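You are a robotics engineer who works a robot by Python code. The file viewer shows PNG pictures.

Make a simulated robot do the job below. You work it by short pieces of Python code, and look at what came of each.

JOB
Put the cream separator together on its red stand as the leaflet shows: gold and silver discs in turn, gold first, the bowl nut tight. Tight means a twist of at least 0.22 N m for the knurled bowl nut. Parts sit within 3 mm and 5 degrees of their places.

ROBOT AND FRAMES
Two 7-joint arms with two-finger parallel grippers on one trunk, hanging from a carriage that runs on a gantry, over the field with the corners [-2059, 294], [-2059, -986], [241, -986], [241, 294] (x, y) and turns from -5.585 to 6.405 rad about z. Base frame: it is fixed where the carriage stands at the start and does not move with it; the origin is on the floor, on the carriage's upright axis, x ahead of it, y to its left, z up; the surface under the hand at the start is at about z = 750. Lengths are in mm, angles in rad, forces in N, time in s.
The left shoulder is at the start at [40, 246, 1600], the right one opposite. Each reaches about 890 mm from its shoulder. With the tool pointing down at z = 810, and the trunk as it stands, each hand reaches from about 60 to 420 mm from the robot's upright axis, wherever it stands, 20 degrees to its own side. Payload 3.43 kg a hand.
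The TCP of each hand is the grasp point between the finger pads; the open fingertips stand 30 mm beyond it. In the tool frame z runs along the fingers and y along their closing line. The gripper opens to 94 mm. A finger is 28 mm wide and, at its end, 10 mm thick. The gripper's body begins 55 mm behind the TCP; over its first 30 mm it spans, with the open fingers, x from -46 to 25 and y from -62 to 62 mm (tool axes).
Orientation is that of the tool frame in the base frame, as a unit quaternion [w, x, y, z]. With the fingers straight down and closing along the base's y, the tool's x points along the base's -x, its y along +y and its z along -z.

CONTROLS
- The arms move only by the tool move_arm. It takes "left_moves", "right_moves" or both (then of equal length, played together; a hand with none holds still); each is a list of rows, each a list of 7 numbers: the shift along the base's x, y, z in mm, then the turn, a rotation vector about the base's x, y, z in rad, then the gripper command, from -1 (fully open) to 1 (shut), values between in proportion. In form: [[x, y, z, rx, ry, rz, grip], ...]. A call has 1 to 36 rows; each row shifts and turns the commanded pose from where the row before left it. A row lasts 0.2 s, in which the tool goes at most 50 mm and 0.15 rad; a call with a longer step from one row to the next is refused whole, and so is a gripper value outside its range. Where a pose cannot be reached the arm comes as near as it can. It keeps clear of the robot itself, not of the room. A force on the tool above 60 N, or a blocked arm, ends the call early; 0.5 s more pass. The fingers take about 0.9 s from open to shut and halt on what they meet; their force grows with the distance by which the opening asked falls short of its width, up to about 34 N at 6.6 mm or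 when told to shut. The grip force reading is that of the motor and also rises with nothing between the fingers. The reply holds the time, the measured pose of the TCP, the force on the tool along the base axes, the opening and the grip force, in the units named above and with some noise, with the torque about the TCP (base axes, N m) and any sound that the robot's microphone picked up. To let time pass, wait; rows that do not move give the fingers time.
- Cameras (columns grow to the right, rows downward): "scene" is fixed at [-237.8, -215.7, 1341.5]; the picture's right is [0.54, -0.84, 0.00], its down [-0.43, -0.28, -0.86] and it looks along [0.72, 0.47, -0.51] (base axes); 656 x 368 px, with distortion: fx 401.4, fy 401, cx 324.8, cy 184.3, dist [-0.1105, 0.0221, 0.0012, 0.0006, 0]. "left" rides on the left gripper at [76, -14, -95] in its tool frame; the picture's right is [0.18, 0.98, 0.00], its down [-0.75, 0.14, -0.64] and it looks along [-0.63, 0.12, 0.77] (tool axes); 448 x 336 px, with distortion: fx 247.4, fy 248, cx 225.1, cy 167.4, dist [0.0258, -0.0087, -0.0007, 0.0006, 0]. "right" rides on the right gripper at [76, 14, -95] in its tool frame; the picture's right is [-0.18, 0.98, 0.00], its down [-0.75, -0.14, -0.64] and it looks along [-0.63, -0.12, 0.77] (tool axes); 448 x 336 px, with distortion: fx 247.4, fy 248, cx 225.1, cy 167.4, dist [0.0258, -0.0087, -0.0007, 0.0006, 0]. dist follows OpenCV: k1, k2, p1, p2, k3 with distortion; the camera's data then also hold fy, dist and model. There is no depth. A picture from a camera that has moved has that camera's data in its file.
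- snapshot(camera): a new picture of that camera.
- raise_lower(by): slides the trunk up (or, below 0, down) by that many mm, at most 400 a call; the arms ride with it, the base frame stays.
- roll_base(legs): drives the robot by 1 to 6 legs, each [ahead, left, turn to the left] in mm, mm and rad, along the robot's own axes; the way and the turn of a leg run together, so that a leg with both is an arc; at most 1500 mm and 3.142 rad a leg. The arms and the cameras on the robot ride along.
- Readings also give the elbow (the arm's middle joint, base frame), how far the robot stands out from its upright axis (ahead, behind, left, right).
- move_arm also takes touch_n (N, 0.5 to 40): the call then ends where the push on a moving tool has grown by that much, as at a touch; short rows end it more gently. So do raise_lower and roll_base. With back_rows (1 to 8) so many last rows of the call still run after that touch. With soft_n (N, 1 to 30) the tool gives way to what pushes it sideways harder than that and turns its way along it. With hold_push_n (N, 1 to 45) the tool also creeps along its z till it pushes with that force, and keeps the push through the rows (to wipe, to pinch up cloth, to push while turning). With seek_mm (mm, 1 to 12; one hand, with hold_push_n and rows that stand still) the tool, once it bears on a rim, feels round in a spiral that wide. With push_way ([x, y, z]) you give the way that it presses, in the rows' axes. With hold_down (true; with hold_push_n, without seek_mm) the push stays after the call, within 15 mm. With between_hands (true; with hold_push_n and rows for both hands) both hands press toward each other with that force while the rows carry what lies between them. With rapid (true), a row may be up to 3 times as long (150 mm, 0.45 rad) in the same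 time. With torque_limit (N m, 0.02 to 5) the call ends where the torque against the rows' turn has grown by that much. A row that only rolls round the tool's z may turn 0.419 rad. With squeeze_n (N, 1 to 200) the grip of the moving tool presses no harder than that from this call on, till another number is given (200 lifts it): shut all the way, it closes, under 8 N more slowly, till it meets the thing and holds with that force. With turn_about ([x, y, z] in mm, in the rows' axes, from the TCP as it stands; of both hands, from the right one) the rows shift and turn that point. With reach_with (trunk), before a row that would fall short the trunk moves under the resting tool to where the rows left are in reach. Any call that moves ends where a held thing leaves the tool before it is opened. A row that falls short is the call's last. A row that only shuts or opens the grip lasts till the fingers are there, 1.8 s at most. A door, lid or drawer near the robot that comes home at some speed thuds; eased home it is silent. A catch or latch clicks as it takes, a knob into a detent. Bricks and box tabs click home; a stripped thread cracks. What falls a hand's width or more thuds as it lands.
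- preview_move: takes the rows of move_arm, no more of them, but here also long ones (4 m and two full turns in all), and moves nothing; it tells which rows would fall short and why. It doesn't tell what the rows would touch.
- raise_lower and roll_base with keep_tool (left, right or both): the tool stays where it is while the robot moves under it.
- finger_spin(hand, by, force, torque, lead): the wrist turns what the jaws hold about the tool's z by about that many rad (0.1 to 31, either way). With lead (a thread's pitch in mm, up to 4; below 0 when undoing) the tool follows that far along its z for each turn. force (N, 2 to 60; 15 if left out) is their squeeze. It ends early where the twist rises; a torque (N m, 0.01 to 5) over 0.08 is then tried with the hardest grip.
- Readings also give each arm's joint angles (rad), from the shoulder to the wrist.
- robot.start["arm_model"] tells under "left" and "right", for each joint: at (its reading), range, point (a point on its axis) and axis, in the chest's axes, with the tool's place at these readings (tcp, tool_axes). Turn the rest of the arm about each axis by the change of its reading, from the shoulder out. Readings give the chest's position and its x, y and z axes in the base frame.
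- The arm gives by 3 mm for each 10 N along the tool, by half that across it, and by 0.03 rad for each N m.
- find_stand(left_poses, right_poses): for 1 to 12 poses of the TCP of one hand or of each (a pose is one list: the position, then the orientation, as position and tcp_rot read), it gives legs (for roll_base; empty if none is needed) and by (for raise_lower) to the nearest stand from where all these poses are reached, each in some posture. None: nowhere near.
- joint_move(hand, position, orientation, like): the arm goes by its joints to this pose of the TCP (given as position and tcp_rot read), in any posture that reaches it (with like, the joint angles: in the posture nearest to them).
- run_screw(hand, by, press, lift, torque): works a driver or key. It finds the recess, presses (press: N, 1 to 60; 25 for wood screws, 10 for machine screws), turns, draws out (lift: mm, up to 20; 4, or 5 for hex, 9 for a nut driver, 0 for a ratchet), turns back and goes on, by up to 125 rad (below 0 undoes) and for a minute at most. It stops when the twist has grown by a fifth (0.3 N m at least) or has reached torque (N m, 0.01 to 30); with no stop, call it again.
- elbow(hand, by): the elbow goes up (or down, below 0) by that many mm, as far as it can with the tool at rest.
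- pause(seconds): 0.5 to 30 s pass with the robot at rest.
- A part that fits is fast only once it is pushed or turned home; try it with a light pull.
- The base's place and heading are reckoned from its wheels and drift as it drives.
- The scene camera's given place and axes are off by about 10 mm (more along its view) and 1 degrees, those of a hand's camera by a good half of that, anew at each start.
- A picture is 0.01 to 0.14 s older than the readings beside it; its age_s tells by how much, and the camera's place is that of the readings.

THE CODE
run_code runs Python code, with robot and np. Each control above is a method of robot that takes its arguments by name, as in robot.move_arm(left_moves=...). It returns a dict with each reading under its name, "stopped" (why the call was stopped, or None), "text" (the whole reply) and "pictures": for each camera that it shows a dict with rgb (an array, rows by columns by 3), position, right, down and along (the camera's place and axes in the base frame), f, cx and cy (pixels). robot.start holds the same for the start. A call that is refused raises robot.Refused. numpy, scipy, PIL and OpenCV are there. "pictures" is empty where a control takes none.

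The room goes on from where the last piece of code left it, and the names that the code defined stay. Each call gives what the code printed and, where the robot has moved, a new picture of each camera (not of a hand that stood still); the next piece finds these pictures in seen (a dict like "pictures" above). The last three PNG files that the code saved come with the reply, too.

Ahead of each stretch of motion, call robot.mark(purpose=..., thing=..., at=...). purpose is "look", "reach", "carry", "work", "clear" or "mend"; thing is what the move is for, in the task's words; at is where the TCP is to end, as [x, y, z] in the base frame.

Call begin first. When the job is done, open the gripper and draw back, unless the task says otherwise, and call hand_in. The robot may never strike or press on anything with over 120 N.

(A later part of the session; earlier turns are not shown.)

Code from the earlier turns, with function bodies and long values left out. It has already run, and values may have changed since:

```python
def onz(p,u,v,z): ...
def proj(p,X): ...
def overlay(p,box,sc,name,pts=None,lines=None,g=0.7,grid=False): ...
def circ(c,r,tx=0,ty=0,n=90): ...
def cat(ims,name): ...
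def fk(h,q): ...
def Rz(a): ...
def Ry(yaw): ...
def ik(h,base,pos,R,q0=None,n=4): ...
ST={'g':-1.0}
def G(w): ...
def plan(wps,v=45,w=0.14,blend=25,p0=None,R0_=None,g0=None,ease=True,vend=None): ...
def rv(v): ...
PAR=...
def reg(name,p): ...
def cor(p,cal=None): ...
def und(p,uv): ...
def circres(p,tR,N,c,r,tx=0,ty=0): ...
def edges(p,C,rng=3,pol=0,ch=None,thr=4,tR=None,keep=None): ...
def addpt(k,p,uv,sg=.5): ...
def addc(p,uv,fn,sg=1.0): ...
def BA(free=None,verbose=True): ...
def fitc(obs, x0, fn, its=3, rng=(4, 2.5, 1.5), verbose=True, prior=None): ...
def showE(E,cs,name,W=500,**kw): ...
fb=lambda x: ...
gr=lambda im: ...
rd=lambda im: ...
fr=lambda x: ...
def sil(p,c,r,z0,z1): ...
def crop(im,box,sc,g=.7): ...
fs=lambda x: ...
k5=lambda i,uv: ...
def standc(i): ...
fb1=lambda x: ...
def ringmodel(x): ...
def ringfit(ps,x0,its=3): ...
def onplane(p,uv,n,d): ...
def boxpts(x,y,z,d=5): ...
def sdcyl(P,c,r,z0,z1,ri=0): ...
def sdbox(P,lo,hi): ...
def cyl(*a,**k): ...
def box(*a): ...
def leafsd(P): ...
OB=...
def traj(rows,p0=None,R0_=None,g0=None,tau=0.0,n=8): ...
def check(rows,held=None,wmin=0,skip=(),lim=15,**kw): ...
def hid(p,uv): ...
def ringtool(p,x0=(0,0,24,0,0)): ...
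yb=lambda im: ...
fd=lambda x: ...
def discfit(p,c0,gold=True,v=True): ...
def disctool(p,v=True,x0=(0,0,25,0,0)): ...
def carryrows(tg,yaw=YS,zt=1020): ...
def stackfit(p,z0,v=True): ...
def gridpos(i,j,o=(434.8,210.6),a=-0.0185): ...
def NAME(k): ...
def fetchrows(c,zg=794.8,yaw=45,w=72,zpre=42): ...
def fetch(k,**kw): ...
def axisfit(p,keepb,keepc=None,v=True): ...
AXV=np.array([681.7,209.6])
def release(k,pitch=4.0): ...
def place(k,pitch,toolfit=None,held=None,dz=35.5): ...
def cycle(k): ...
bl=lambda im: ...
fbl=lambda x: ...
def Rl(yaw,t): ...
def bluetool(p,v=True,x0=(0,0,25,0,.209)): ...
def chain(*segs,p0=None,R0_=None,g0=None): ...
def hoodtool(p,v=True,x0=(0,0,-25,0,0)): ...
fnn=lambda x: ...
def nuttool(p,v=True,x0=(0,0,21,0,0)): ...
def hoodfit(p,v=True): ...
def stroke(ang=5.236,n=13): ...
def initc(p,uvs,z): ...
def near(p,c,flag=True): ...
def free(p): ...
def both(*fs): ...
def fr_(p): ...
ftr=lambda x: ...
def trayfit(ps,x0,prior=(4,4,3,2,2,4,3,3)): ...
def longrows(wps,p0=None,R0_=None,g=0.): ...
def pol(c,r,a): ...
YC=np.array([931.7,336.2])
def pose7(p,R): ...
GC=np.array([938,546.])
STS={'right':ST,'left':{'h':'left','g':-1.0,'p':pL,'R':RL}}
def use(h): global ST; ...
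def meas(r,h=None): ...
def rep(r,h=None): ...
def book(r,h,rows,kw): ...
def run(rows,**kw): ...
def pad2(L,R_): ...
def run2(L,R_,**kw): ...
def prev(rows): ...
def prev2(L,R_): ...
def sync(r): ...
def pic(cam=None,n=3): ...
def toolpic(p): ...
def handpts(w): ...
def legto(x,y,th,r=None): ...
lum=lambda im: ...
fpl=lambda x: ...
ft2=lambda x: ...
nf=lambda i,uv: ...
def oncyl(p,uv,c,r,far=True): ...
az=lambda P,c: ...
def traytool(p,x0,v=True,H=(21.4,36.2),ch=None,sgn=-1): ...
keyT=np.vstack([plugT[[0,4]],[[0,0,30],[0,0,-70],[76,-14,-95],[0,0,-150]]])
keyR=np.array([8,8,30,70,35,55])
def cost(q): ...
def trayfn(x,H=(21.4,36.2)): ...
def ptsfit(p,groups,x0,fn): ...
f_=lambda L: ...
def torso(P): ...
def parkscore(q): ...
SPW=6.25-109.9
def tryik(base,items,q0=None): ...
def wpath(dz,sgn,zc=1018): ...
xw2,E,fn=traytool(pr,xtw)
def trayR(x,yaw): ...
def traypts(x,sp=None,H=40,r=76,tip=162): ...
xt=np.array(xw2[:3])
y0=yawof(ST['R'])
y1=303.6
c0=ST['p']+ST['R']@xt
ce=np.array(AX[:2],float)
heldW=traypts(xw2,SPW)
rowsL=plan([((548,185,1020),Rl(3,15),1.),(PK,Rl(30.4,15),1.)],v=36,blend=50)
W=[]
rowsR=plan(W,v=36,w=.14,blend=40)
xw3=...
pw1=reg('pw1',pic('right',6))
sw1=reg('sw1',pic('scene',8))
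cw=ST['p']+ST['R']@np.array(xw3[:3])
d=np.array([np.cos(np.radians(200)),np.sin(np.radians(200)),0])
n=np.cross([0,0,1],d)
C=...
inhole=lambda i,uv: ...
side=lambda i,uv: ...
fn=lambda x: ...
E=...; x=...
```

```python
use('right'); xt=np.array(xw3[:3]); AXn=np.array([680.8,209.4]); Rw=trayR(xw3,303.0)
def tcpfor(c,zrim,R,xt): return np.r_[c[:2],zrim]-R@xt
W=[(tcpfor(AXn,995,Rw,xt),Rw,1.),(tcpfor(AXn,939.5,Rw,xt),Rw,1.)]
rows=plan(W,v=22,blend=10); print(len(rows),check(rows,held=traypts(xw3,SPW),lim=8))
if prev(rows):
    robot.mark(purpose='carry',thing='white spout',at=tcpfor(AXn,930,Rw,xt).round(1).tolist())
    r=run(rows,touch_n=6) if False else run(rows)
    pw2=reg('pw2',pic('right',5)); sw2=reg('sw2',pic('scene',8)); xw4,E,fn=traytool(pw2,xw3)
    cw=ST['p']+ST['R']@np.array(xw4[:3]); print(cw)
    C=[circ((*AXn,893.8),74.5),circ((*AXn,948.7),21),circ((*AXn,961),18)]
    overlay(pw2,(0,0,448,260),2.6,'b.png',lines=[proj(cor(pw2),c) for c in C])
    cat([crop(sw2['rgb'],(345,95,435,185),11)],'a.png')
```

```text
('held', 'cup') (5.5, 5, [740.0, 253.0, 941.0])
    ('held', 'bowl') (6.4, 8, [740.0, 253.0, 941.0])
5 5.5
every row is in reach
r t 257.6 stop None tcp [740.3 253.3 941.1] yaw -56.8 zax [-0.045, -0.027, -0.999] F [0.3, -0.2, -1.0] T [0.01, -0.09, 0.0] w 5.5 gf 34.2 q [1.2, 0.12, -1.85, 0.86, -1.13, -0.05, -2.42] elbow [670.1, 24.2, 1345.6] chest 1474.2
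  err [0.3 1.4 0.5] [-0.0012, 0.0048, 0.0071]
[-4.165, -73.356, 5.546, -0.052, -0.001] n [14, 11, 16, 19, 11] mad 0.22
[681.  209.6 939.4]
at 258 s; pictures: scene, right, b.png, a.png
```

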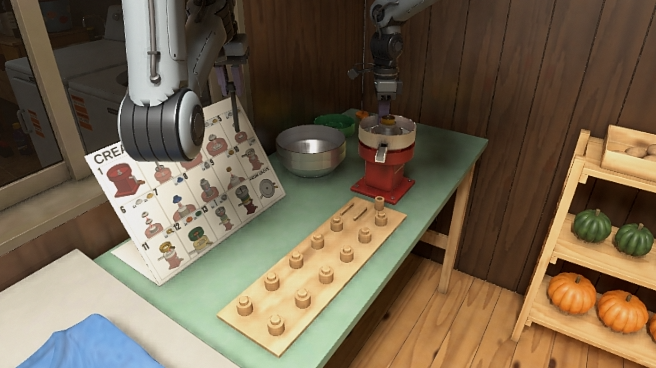

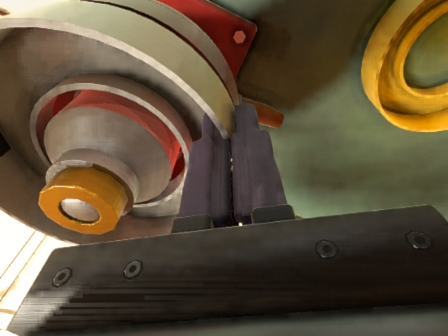

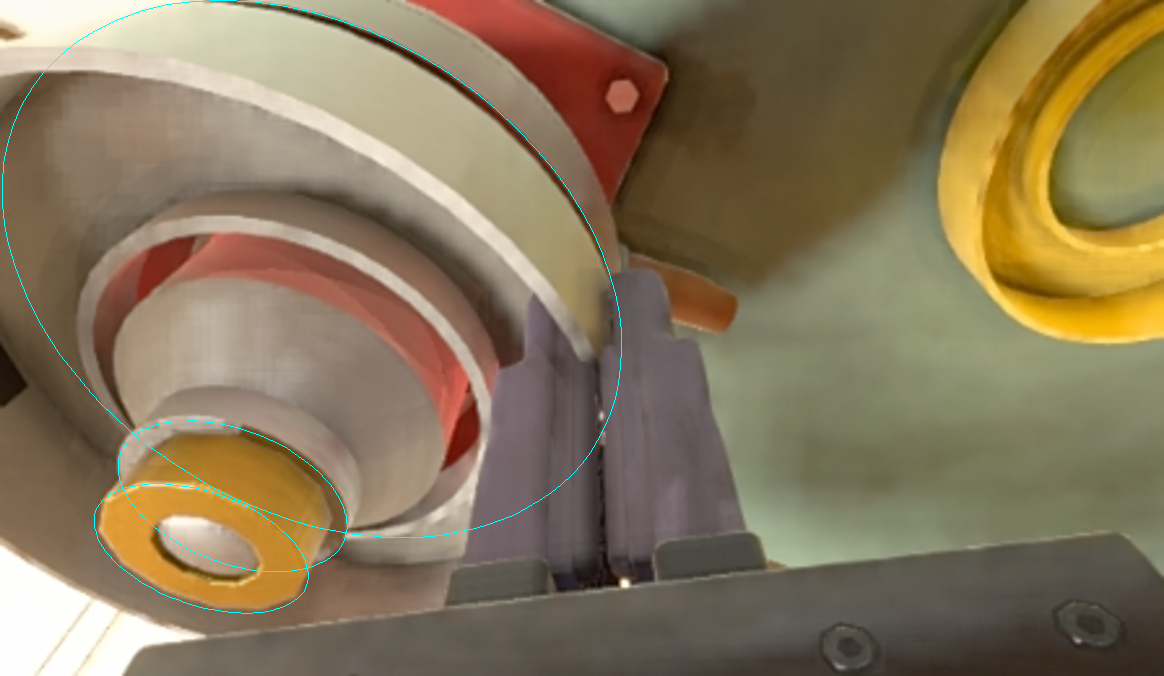

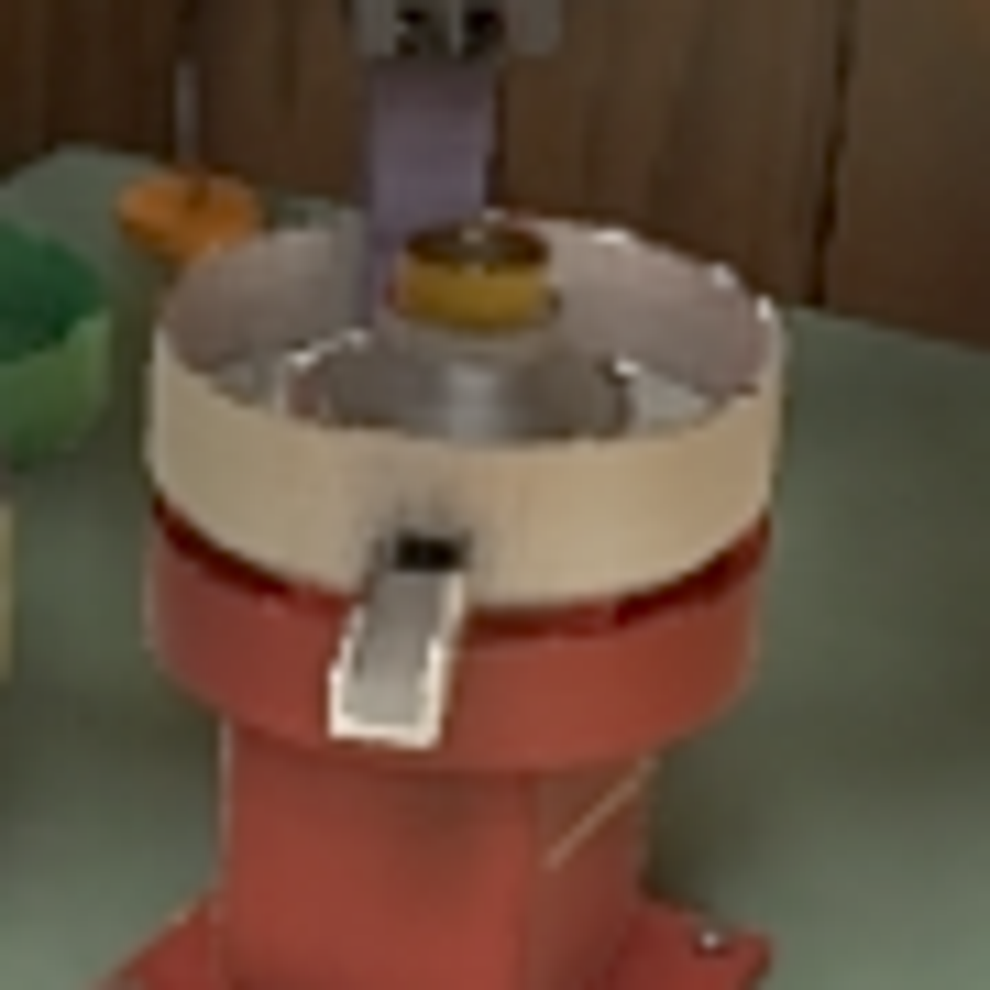

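```python
rows=[[-.1,-.1,-4,0,0,0,1.],[-.1,-.1,-3,0,0,0,1.]]+[[0,0,-1.5,0,0,0,1.]]*6
r=run(rows,touch_n=4)
print(r['text'][:900])
pw3=reg('pw3',pic('right',5)); sw3=reg('sw3',pic('scene',8)); xw5,E,fn=traytool(pw3,xw4)
cw=ST['p']+ST['R']@np.array(xw5[:3]); print(cw, ST['R']@rv([xw5[3],xw5[4],0])[:,2])
overlay(pw3,(0,0,448,260),2.6,'b.png')
cat([crop(sw3['rgb'],(345,95,435,185),11)],'a.png')
```

```text
r t 259.6 stop stopped in row 7 (right hand): the force on the tool changed by as much as was asked; the  tcp [739.7 253.2 929.8] yaw -56.6 zax [-0.047, -0.028, -0.999] F [-0.3, -0.4, 1.0] T [-0.02, -0.09, -0.02] w 5.5 gf 33.7 q [1.18, 0.09, -1.86, 0.81, -1.11, -0.04, -2.44] elbow [666.8, 27.4, 1334.9] chest 1474.2
  err [-0.3  0.   4.7] [-0.0013, 0.0014, 0.0035]
time: 259.6
left_position: [388.3, 462.3, 1092.1]
left_tcp_rot: [0.125, -0.258, 0.957, 0.036]
left_force: [0.1, 0.2, -0.4]
left_wrist_torque: [0.03, 0.02, 0.02]
left_gripper_width: 22.1
left_grasp_force: 34.2
left_joint angles: [-0.379, 0.0, 0.04, 2.396, 0.105, -1.759, -0.136]
left_elbow: [64.9, 250.9, 1147.8]
right_position: [739.6, 252.6, 930.3]
right_tcp_rot: [-0.014, 0.474, 0.88, -0.024]
right_force: [-0.3, -0.4, 1.0]
right_wrist_torque: [-0.02, -0.09, -0.02]
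right_gripper_width: 5.5
right_grasp_force: 33.7
right_joint angles: [1.176, 0.093, -1.861, 0.808, -1.11, -0.035, -2.438]
right_elbow: [666.8, 27.4, 1334.9]
right joints allow a turn about the tool's z of: [6.283, -1.047]
trunk travel left (down, up): [-628.0, 153.0]
robot x, y, heading: [241.6, 62.5, 0.531]
stands out: [604.0, 125.0, 315.0, 329.0]
chest position: [237.4, 66.0, 1474.2]
chest axes: [[0.8635, 0.5044, -0.0001], [-0
[-4.037, -73.228, 4.794, -0.048, -0.003] n [14, 11, 16, 19, 6] mad 0.17
[680.7 209.4 929. ] [-0. -0. -1.]
at 260 s; pictures: scene, right, b.png, a.png
```

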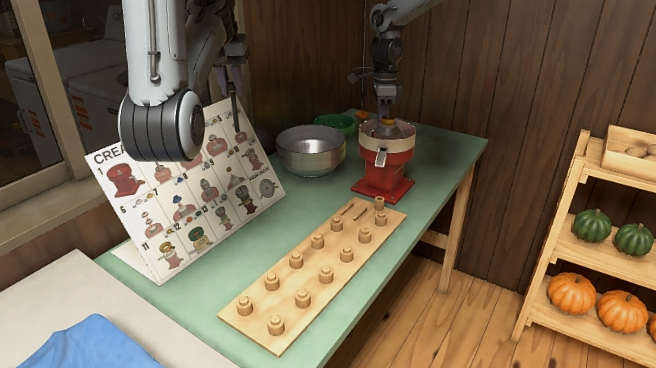

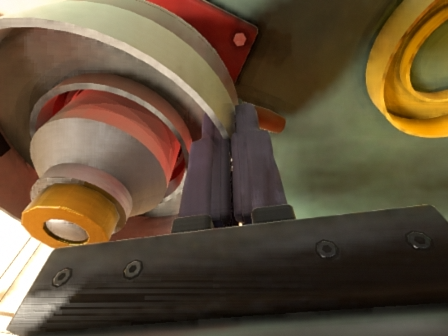

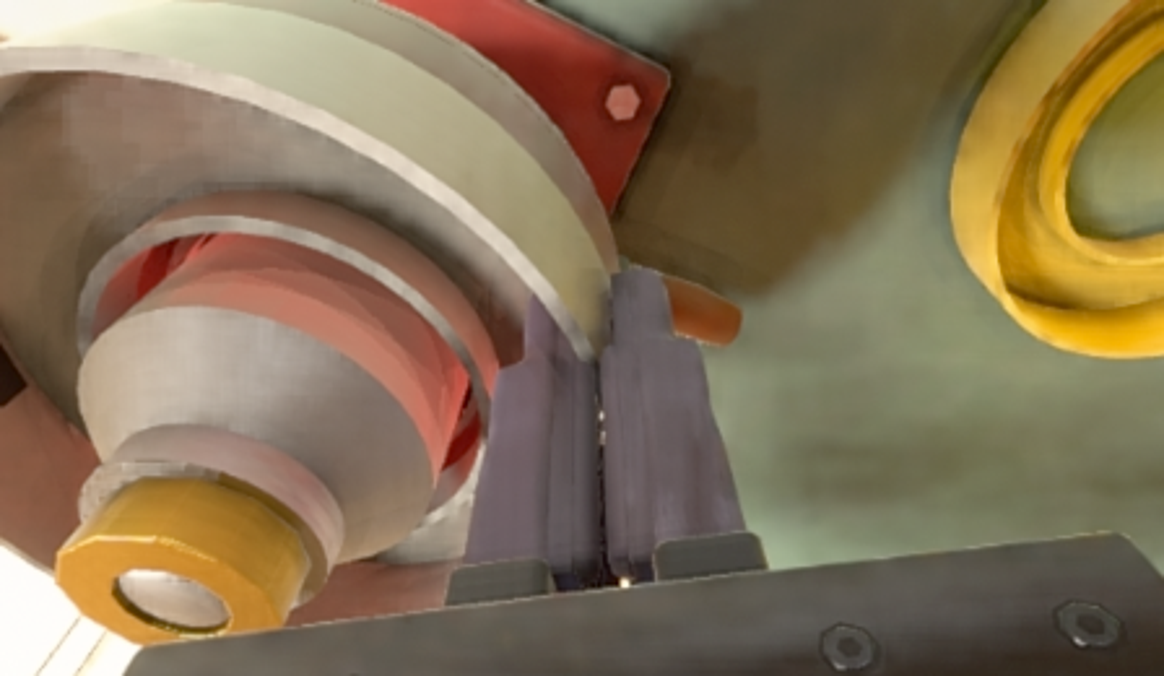

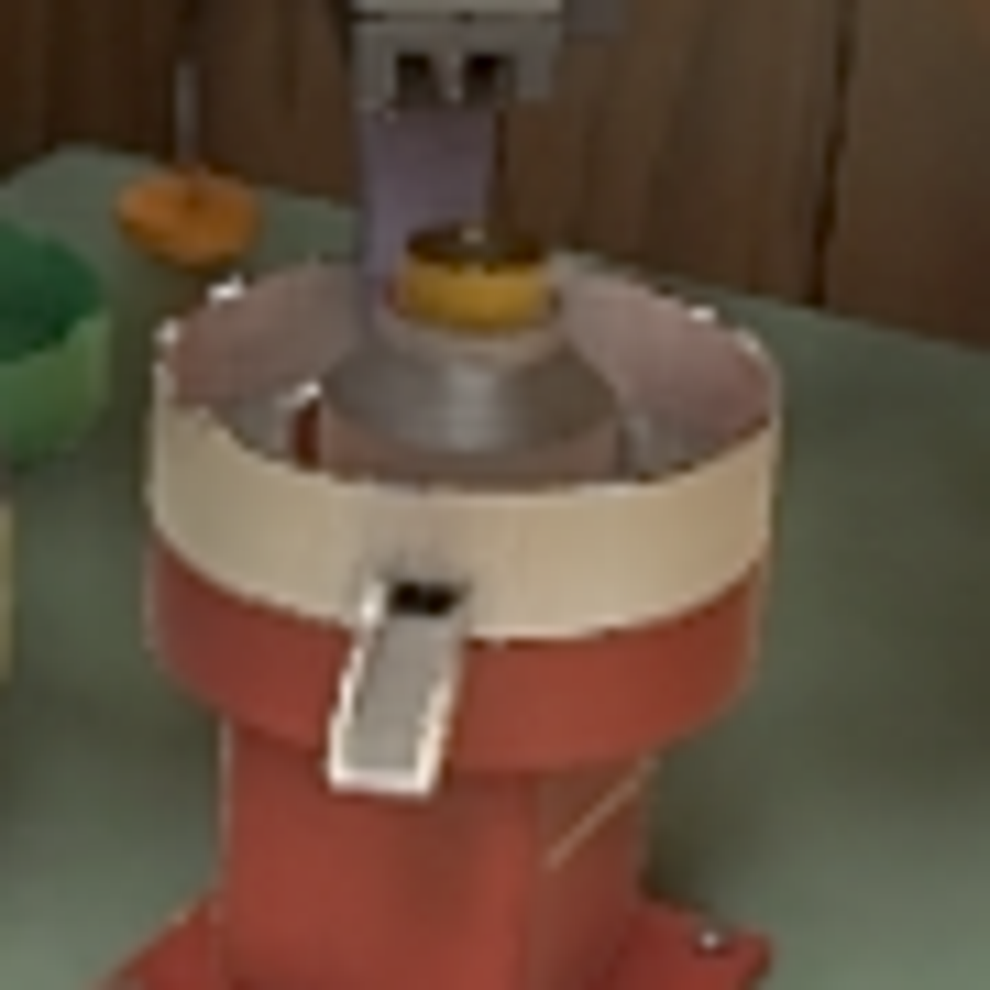

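```python
def spoutlines(c,zr,a,tip=157):
    d=np.array([np.cos(np.radians(a)),np.sin(np.radians(a)),0]); n=np.cross([0,0,1],d); cw=np.r_[c[:2],zr]
    return [np.array([cw+d*t+n*s-[0,0,z] for t,s,z in((76,-10,25),(tip,-10,25),(tip,-10,33),(tip,10,33),(tip,10,25),(76,10,25))])]
def scenetray(p,c0,zr):
    fn=lambda x:[((x[0],x[1],x[2]),75.4),((x[0],x[1],x[2]-36),75.4)]
    x,E=fitc([(p,0,dict(keep=near(p,c0,False))),(p,1,dict(keep=near(p,c0)))],[*c0[:2],zr],fn,rng=(2,1.5,1.2),prior=[3,3,3]); return x,E,fn
x,E,fn=scenetray(sw3,AXn,929)
overlay(sw3,(345,105,425,180),12,'a.png',lines=[proj(cor(sw3),c) for c in [circ(*k) for k in fn(x)]+spoutlines(x,x[2],200)],pts=np.vstack([e[2] for e in E]))
for uv in[(330,778),(434,786)]:
    P=onz(cor(sw3),uv[0]/11+345-.5,uv[1]/11+95-.5,x[2]-31); print(P,np.degrees(np.arctan2(*(P[:2]-x[:2])[::-1])),np.linalg.norm(P[:2]-x[:2]))
```

```text
[684.37, 212.328, 929.212] n [37, 31] mad 0.21
[532.7 167.4 898.2] -163.49967956028019 158.18951453339622
[541.7 147.  898.2] -155.39998317008215 156.89869294716934
at 260 s; pictures: a.png
```

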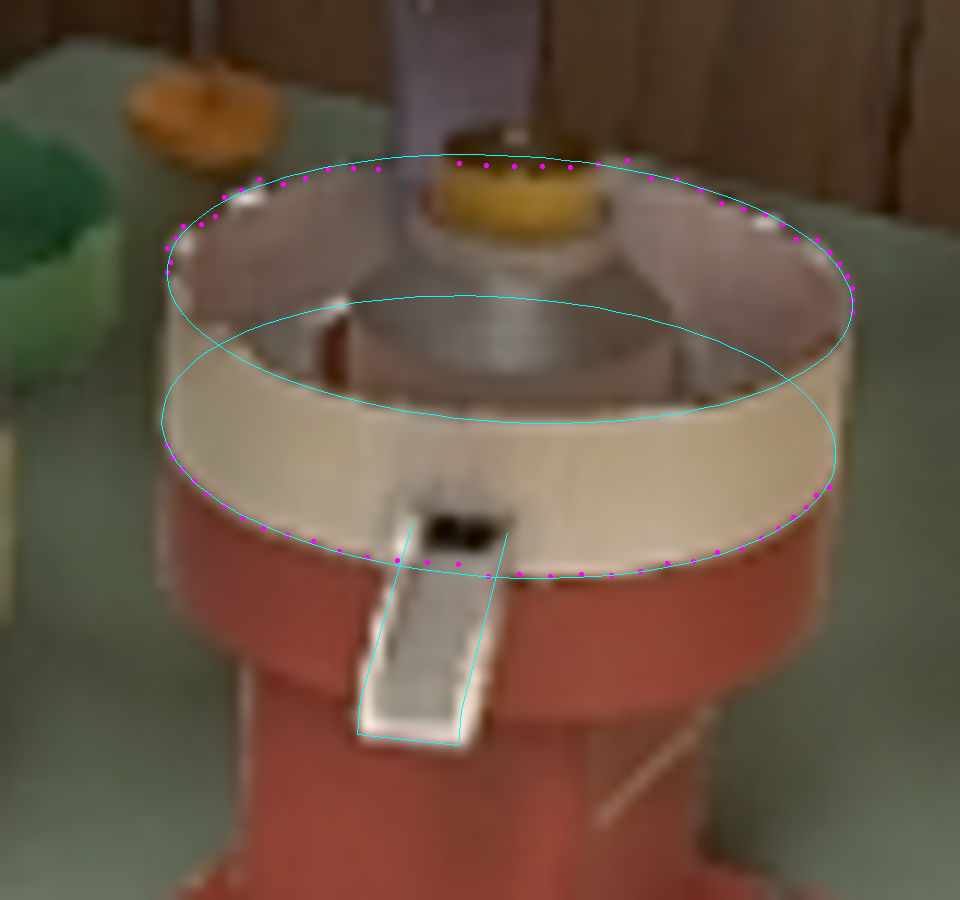

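```python
pl1=reg('pl1',pic('left',6)); 
L=[np.array([[x,635,z] for x in np.linspace(-400,1200,60)]) for z in(750,900)]
Ls=[proj(cor(sw3),c[((c-cor(sw3)['position'])@cor(sw3)['along']>300)]) for c in L]
overlay(sw3,(0,0,400,368),2.8,'a.png',lines=Ls,g=.6)
overlay(pl1,(0,0,448,336),2.5,'b.png',g=.55)
print(cor(pl1)['position'],cor(pl1)['along'])
```

```text
[ 312.1  401.5 1167.2] [ 0.6  0.5 -0.6]
at 260 s; pictures: a.png, b.png
```

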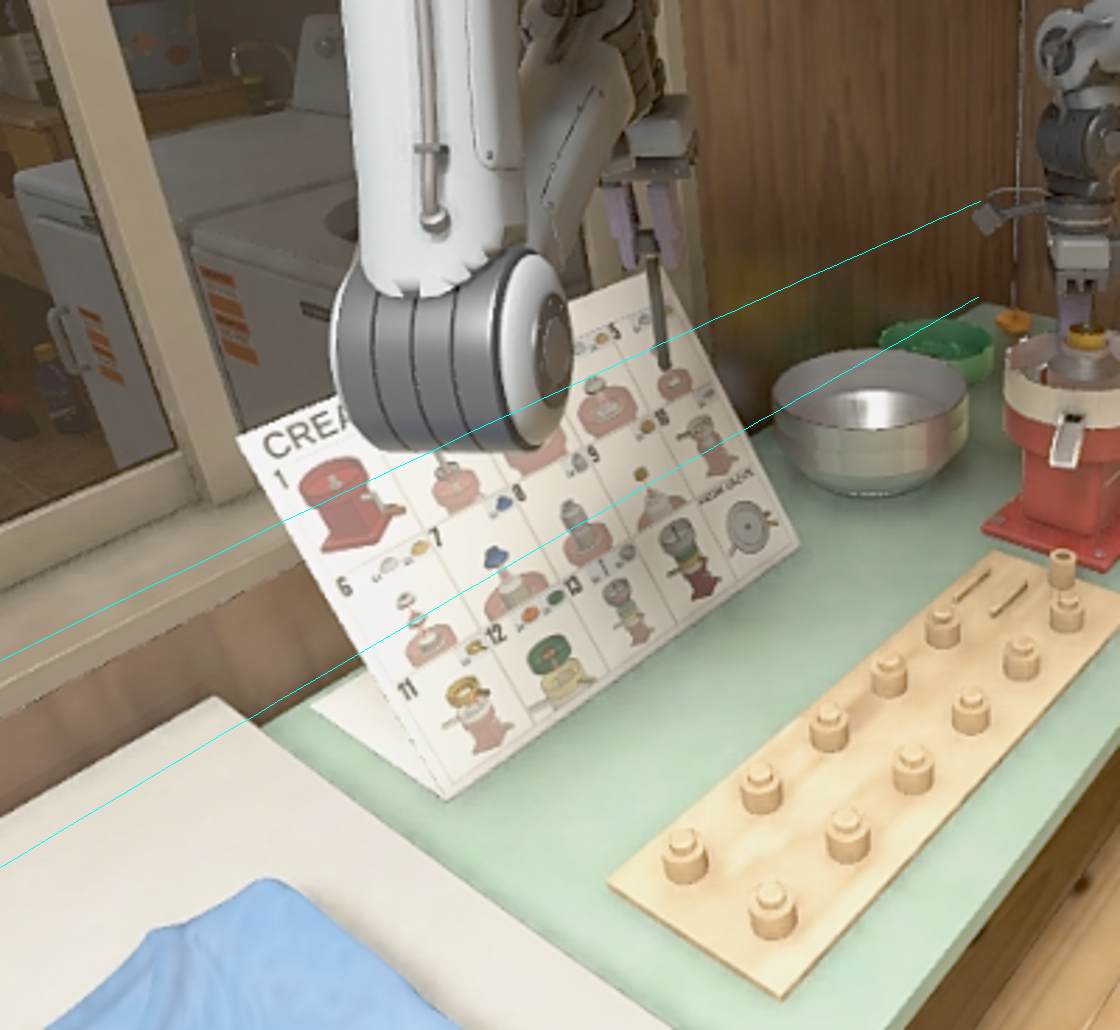

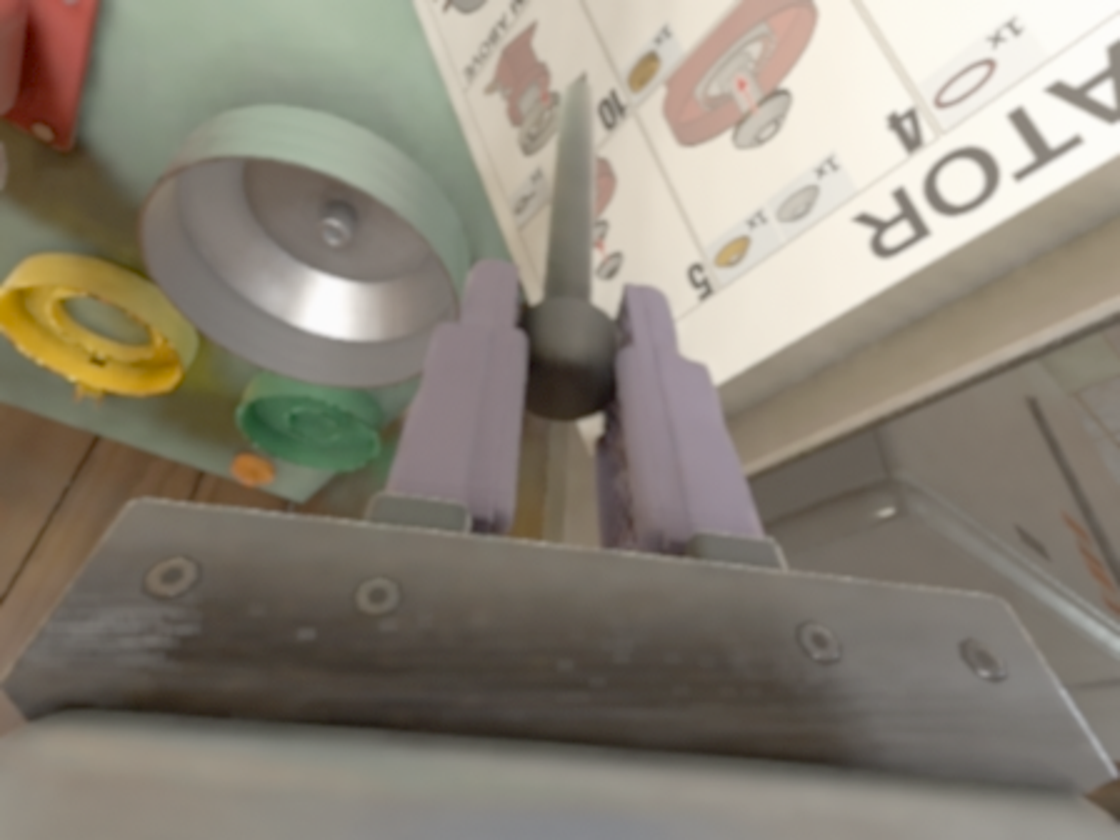

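```python
q=np.array(r['left_joint angles']); t,R,P=fk('left',q); pts=np.vstack([keyT@R.T+t,P[3],(P[3]+P[5])/2,P[5]]); rad=np.r_[keyR,75,55,55]
for b in [(242,62,1474,a) for a in(30,45,60,75,90,103)]+[(241,y,1474,103) for y in(140,220,294)]+[(241,294,1384,103),(241,294,1345,103)]:
    Q=pts@Rz(np.radians(b[3])).T+b[:3]; print(b,{k:int((OB[k](Q)-rad).min()) for k in('leaflet','counter','wall')})
use('right')
AXw=AXn.copy()
def spoutsd(c,a,z0,z1):
    Rs=Rz(np.radians(a))
    return lambda P:sdbox((P-np.r_[c[:2],0])@Rs,(74,-12,z0),(161,12,z1))
OB['white']=cyl(AXw,75.5,893,929.5,ri=72.3); OB['whitefloor']=cyl(AXw,75,893,898); OB['whitein']=cyl(AXw,45,893,908.5); OB['wspout']=spoutsd(AXw,200.5,894,908)
p=ST['p']; go=G(22)
rows=[[0,0,0,0,0,0,go]]+plan([(p+[0,0,45],Ry(303),go),(p+[12,4,72],Ry(300),go),((790,268,1012),Ry(288),go)],v=32,blend=16,g0=go)
print(len(rows),check(rows[1:],g0=go,lim=12))
if prev(rows):
    robot.mark(purpose='clear',thing='white spout',at=[790,268,1012])
    r=run(rows)
    pw4=reg('pw4',pic('right',5)); sw4=reg('sw4',pic('scene',8))
    overlay(pw4,(0,0,448,260),2.6,'b.png')
    cat([crop(sw4['rgb'],(345,95,435,185),11)],'a.png')
```

```text
(242, 62, 1474, 30) {'leaflet': 54, 'counter': 262, 'wall': 115}
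(242, 62, 1474, 45) {'leaflet': 30, 'counter': 258, 'wall': 93}
(242, 62, 1474, 60) {'leaflet': 32, 'counter': 215, 'wall': 98}
(242, 62, 1474, 75) {'leaflet': 59, 'counter': 152, 'wall': 131}
(242, 62, 1474, 90) {'leaflet': 142, 'counter': 141, 'wall': 190}
(242, 62, 1474, 103) {'leaflet': 232, 'counter': 141, 'wall': 258}
(241, 140, 1474, 103) {'leaflet': 188, 'counter': 141, 'wall': 180}
(241, 220, 1474, 103) {'leaflet': 153, 'counter': 141, 'wall': 100}
(241, 294, 1474, 103) {'leaflet': 138, 'counter': 141, 'wall': 26}
(241, 294, 1384, 103) {'leaflet': 96, 'counter': 51, 'wall': 26}
(241, 294, 1345, 103) {'leaflet': 87, 'counter': 12, 'wall': 26}
    ('finger', 'whitefloor') (2.7, 1, [740.0, 253.0, 930.0])
    ('finger', 'whitein') (5.7, 1, [740.0, 253.0, 930.0])
    ('finger', 'white') (6.7, 3, [741.0, 254.0, 959.0])
    ('finger', 'cup') (9.1, 1, [740.0, 253.0, 930.0])
    ('finger', 'bowl') (10.9, 1, [740.0, 253.0, 930.0])
6 2.7
every row is in reach
r t 261.8 stop None tcp [ 790.4  268.1 1012.2] yaw -72.0 zax [0.001, 0.001, -1.0] F [0.1, -0.5, 0.4] T [-0.01, 0.0, -0.01] w 22.7 gf 0.0 q [1.3, 0.14, -1.76, 0.85, -1.22, -0.06, -2.2] elbow [686.4, 21.7, 1377.9] chest 1474.2
  err [1.1 0.3 0.5] [0.0023, -0.0025, -0.0003]
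at 262 s; pictures: scene, right, b.png, a.png
```

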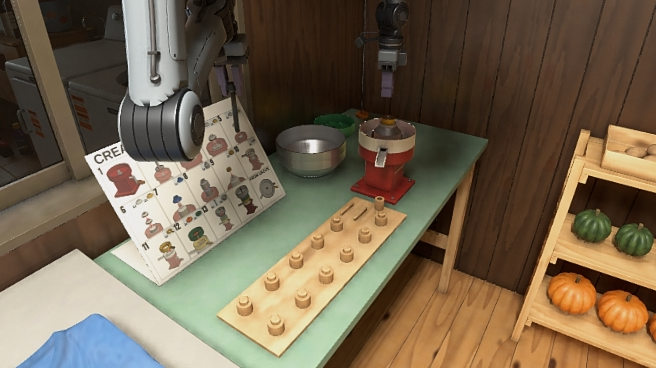

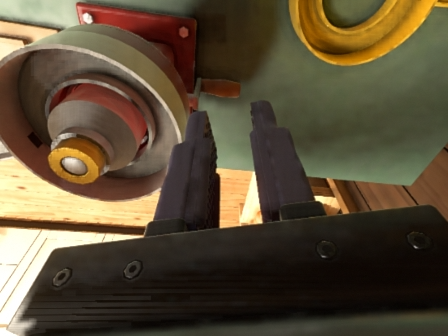

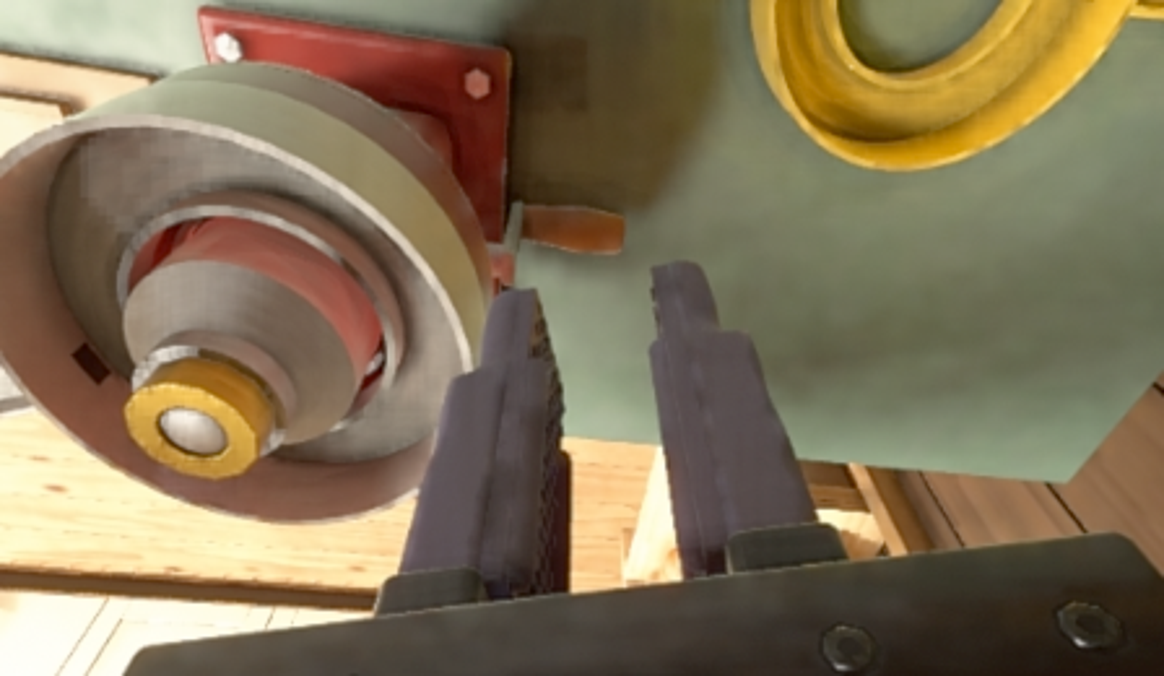

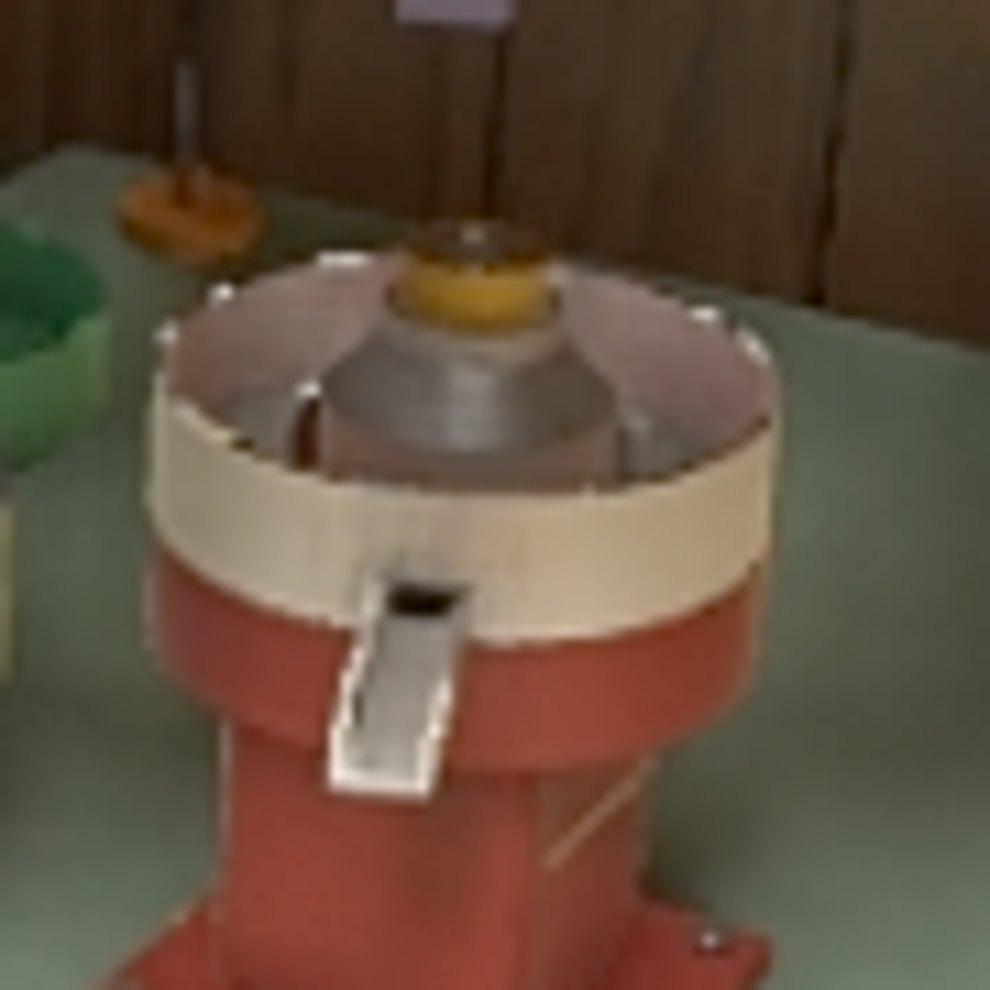

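```python
ok=lambda i,uv:uv[0]<160 or (uv[0]<182 and uv[1]<135)
fn=lambda x:[(x[:3],75.4,x[3],x[4]),(x[:3],72.4,x[3],x[4]),((x[5],x[6],893.7),74.5),((x[7],x[8],x[9]),8.2)]
x,E=fitc([(pw4,0,dict(keep=ok)),(pw4,1,dict(keep=both(ok,near(pw4,AXn)))),(pw4,2,dict(keep=both(ok,near(pw4,AXn)))),(pw4,3,dict())],[*AXn,929,0,0,*AXn,*AXn,961.5],fn,rng=(3,2,1.5),prior=[4,4,3,.03,.03,4,4,4,4,.5])
showE(E,fn(x),'a.png',W=900)
q=np.array(r['right_joint angles']); p=STS['right']['p']; R=STS['right']['R']
for b in [(242,62,1474,a) for a in(30,45,60,75,90,103)]+[(241,y,1474,103) for y in(140,220,294)]:
    e,m,q,el=ik('right',np.array(b,float),p,R,q0=q,n=1); print(b,round(e,1),round(m,2),np.round(q,2).tolist(),el.round())
print(legto(241.6,62.5,103), r['robot x, y, heading'])
```

```text
[681.055, 208.041, 927.944, -0.001, 0.0, 682.094, 209.372, 682.666, 208.56, 961.55] n [48, 23, 21, 72] mad 0.16
(242, 62, 1474, 30) 0.0 0.22 [1.37, 0.12, -1.94, 0.9, -1.14, 0.08, -2.09] [ 691.   26. 1396.]
(242, 62, 1474, 45) 0.0 0.37 [1.4, 0.56, -1.93, 1.32, -1.09, -0.03, -1.89] [ 763.   16. 1411.]
(242, 62, 1474, 60) 0.0 0.37 [1.32, 0.99, -1.84, 1.59, -1.09, -0.15, -1.82] [ 807.   17. 1413.]
(242, 62, 1474, 75) 0.0 0.42 [0.97, 1.39, -1.54, 1.8, -1.04, -0.22, -1.8] [ 827.   25. 1424.]
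(242, 62, 1474, 90) 0.0 0.57 [0.39, 1.75, -1.3, 1.95, -0.66, -0.13, -1.72] [ 827.   98. 1506.]
(242, 62, 1474, 103) 0.0 0.52 [-0.07, 1.93, -1.4, 2.0, -0.09, -0.07, -1.59] [ 790.  241. 1564.]
(241, 140, 1474, 103) 0.0 0.48 [-0.25, 1.92, -1.54, 2.04, 0.22, -0.12, -1.67] [ 787.  330. 1558.]
(241, 220, 1474, 103) 0.0 0.49 [-0.38, 1.83, -1.7, 2.02, 0.51, -0.16, -1.78] [ 795.  407. 1529.]
(241, 294, 1474, 103) 0.0 0.56 [-0.49, 1.69, -1.83, 1.95, 0.76, -0.17, -1.86] [ 804.  463. 1487.]
[0.0, 0.0, 1.2666891295541594] [241.6, 62.5, 0.531]
at 262 s; pictures: a.png
```

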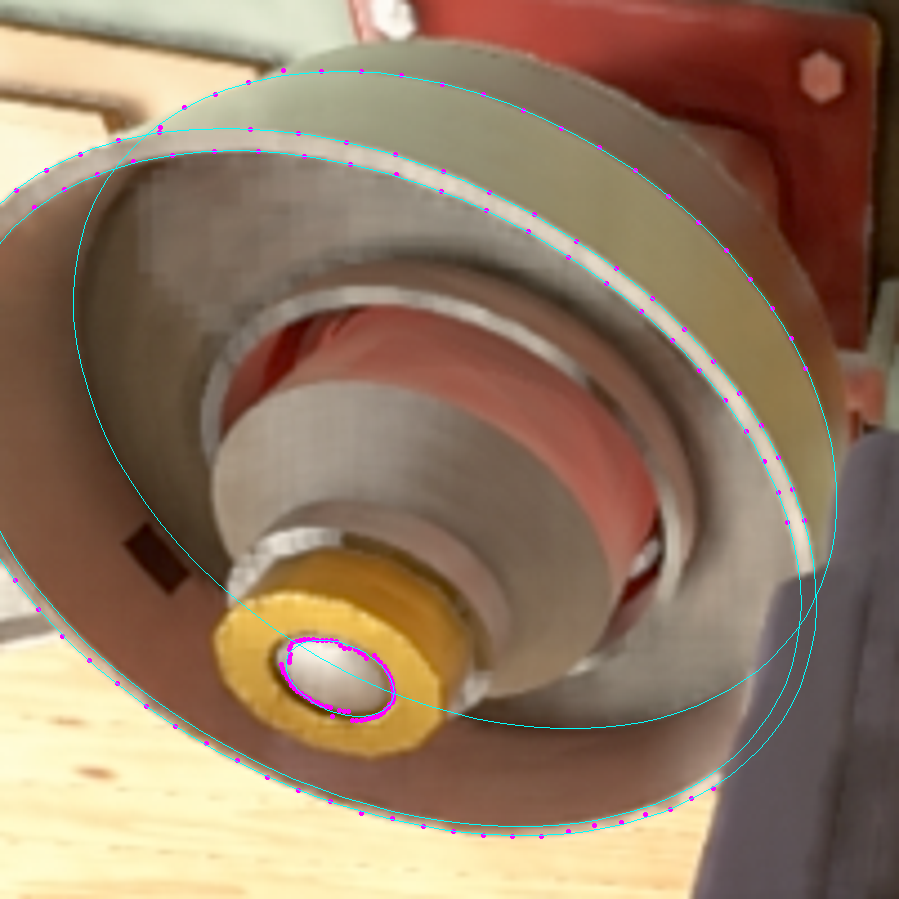

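```python
robot.mark(purpose='reach',thing='yellow spout',at=[979,280,793])
th=np.radians(103); d=np.array([-1.0,230.5]); legs=[[0.,0.,float(th-.531)],[float(d@[np.cos(th),np.sin(th)]),float(d@[-np.sin(th),np.cos(th)]),0.]]
print(legs)
r=robot.roll_base(legs=legs,keep_tool='right'); sync(r); print(r['stopped'])
pw5=reg('pw5',pic('right',5)); sw5=reg('sw5',pic('scene',8)); pl2=pic('left')
x2,E=fitc([(pw5,0,dict(keep=ok)),(pw5,1,dict(keep=both(ok,near(pw5,AXn))))],[*x[:3],0,0],lambda y:[(y[:3],75.4,y[3],y[4]),(y[:3],72.4,y[3],y[4])],rng=(6,3,1.5),prior=[8,8,4,.03,.03])
overlay(pw5,(0,0,448,260),2.6,'b.png',pts=np.vstack([e[2] for e in E]))
```

```text
[[0.0, 0.0, 1.2666891295541594], [224.8172509873406, -50.876847961475654, 0.0]]
r t 276.2 stop None tcp [ 790.9  268.7 1011.7] yaw -72.6 zax [0.001, -0.001, -1.0] F [0.5, 0.1, 0.1] T [0.03, 0.04, 0.02] w 22.7 gf 0.0 q [0.86, 2.13, -2.5, 2.01, -0.01, -0.09, -2.09] elbow [789.8, 265.6, 1565.0] chest 1476.9
  >> ['cut short: leg 2']
l t 276.2 stop None tcp [ -95.   512.1 1093.6] yaw 102.3 zax [-0.061, 0.25, -0.966] F [0.2, 0.6, -0.1] T [0.02, -0.01, -0.02] w 22.1 gf 34.0 q [-0.38, 0.0, 0.04, 2.4, 0.1, -1.76, -0.14] elbow [9.7, 137.5, 1149.8] chest 1476.9
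  >> ['cut short: leg 2']
  base [236.6, 246.2, 1.796]
None
[682.344, 208.057, 923.402, -0.011, 0.028] n [33, 20] mad 0.28
at 276 s; pictures: scene, left, b.png
```

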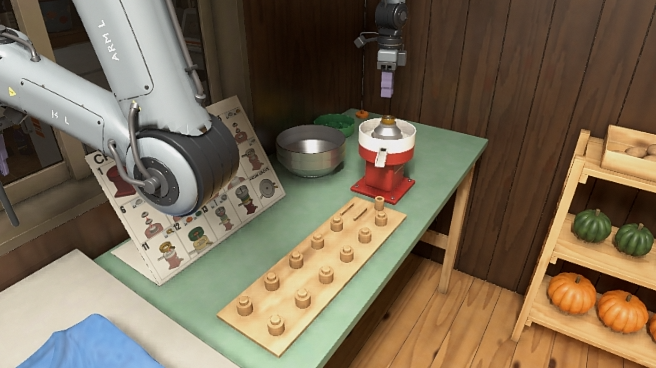

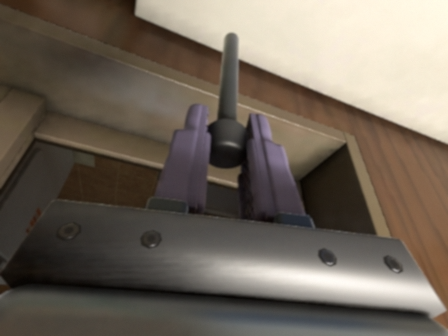

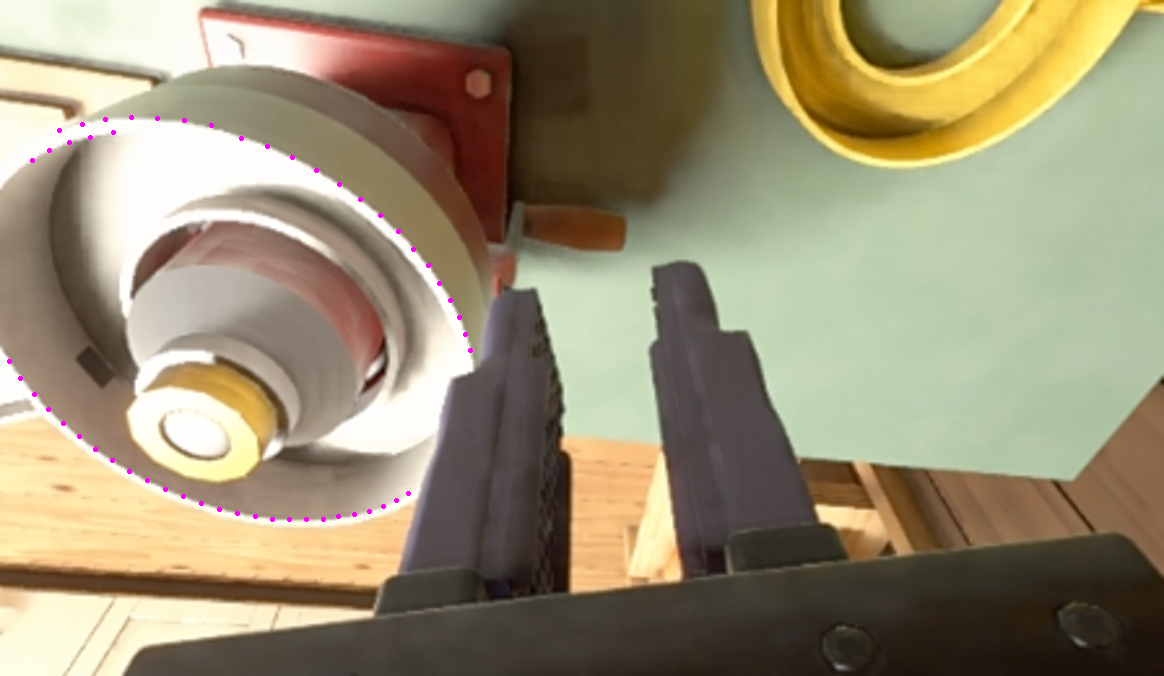

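```python
print([l for l in r['text'].split('\n') if not l.startswith(('left_','right_'))])
yl=lambda im:(im[...,0]+im[...,1])/2-im[...,2]
def fy(x): return [((x[0],x[1],x[2]),75.2),((x[0],x[1],x[2]),72.3),((x[0],x[1],x[2]-35.5),75.2),((x[0],x[1],x[3]),x[4]),((x[0],x[1],x[3]),x[4]+3)]
xy=[*YC[:2],788,767,41.7]
ims=[]
for p_ in(pw1,pw2,pw4,pw5): ims.append(overlay(p_,(270,0,448,150),3.2,None,lines=[proj(cor(p_),circ(*c)) for c in fy(xy)]))
cat(ims[:2],'a.png'); cat(ims[2:],'b.png')
```

```text
['time: 276.2', 'trunk travel left (down, up): [-629.0, 152.0]', 'robot x, y, heading: [236.6, 246.2, 1.796]', 'stands out: [360.0, 167.0, 315.0, 614.0]', 'chest position: [238.5, 245.8, 1476.9]', 'chest axes: [[-0.2157, 0.9764, -0.0002], [-0.9764, -0.2157, 0.0001], [0.0001, 0.0002, 1.0]]', 'stops so far: 1, the hardest at 72 N', 'cut short: leg 2']
at 276 s; pictures: a.png, b.png
```

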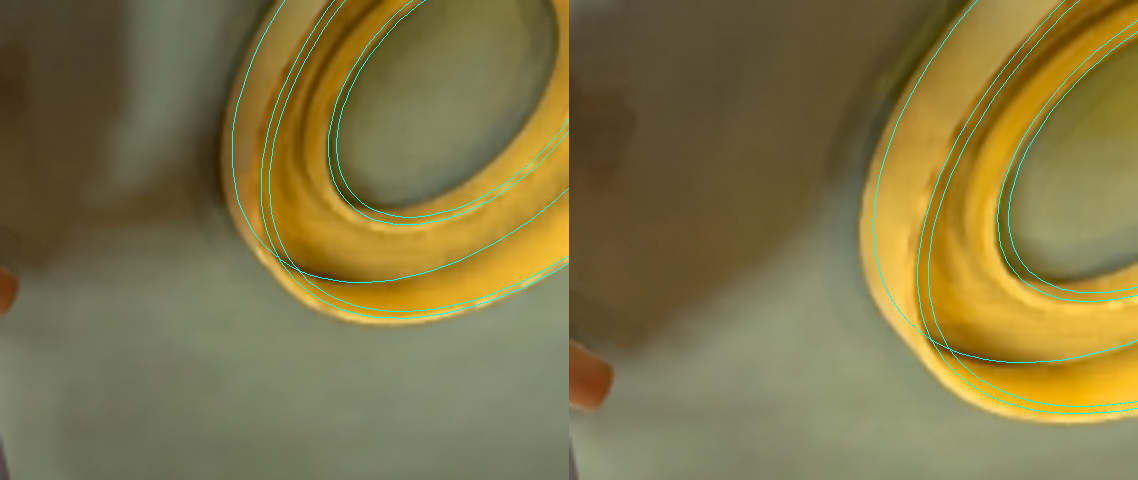

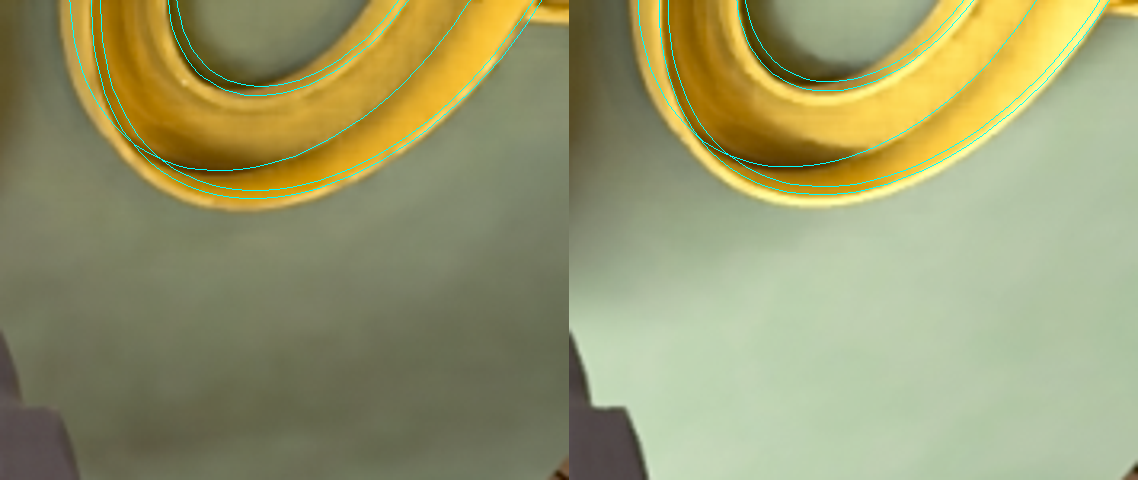

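```python
obs=[]
for p_ in(pw1,pw2,pw4,pw5):
    obs+=[(p_,0,dict(keep=near(p_,YC,False),pol=-1,ch=yl)),(p_,2,dict(keep=near(p_,YC),pol=-1,ch=yl))]
xy,E=fitc(obs,[927,334,788,767,41.7],fy,rng=(4,2.5,1.5),prior=[8,8,2,1,1])
YC=np.array(xy[:2]); OB['yellow']=cyl(YC,75.5,750,788.5,ri=72.3); OB['yfloor']=cyl(YC,75,750,757); OB['yin']=cyl(YC,45,750,768); OB['yspout']=spoutsd(YC,3,750,768)
use('right'); g24=G(24)
gy=np.r_[pol(YC,73.3,-50),0]; Ryl=Ry(220)
rows=plan([((880,262,985),Ry(255),g24),(gy+[0,0,922],Ryl,g24)],v=40,blend=40); print(len(rows),check(rows))
prev(rows)
print('after trunk -93 (emulated):')
up93=np.array([0,0,93.]); pl_=np.r_[pol(AXn,73.5,-73),0]
W=[(gy+[0,0,922],Ryl),(gy+[0,0,792.5]+up93,Ryl),(gy+[-20,-20,900]+up93,Ryl),(np.r_[820,200,1030]+up93,Ry(208)),(pl_+[0,0,1020]+up93,Ry(197)),(pl_+[0,0,965]+up93,Ry(197)),(pl_+[0,0,1040]+up93,Ry(197))]
GC=np.array(GC[:2]); gg=np.r_[pol(GC,73.3,-70),0]
W+=[(np.r_[850,250,1030]+up93,Ry(200)),(gg+[0,0,850]+up93,Ry(200)),(gg+[0,0,792]+up93,Ry(200)),(gg+[-30,-50,950]+up93,Ry(200)),(np.r_[pol(AXn,73.5,-70),1050]+up93,Ry(200)),(np.r_[pol(AXn,73.5,-70),1000]+up93,Ry(200))]
prev(longrows(W,g=g24))
```

```text
[929.577, 332.25, 788.472, 767.0, 41.7] n [15, 16, 8, 17, 19, 11, 19, 11] mad 0.22
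10 15
every row is in reach
after trunk -93 (emulated):
every row is in reach
at 276 s; pictures: scene
```

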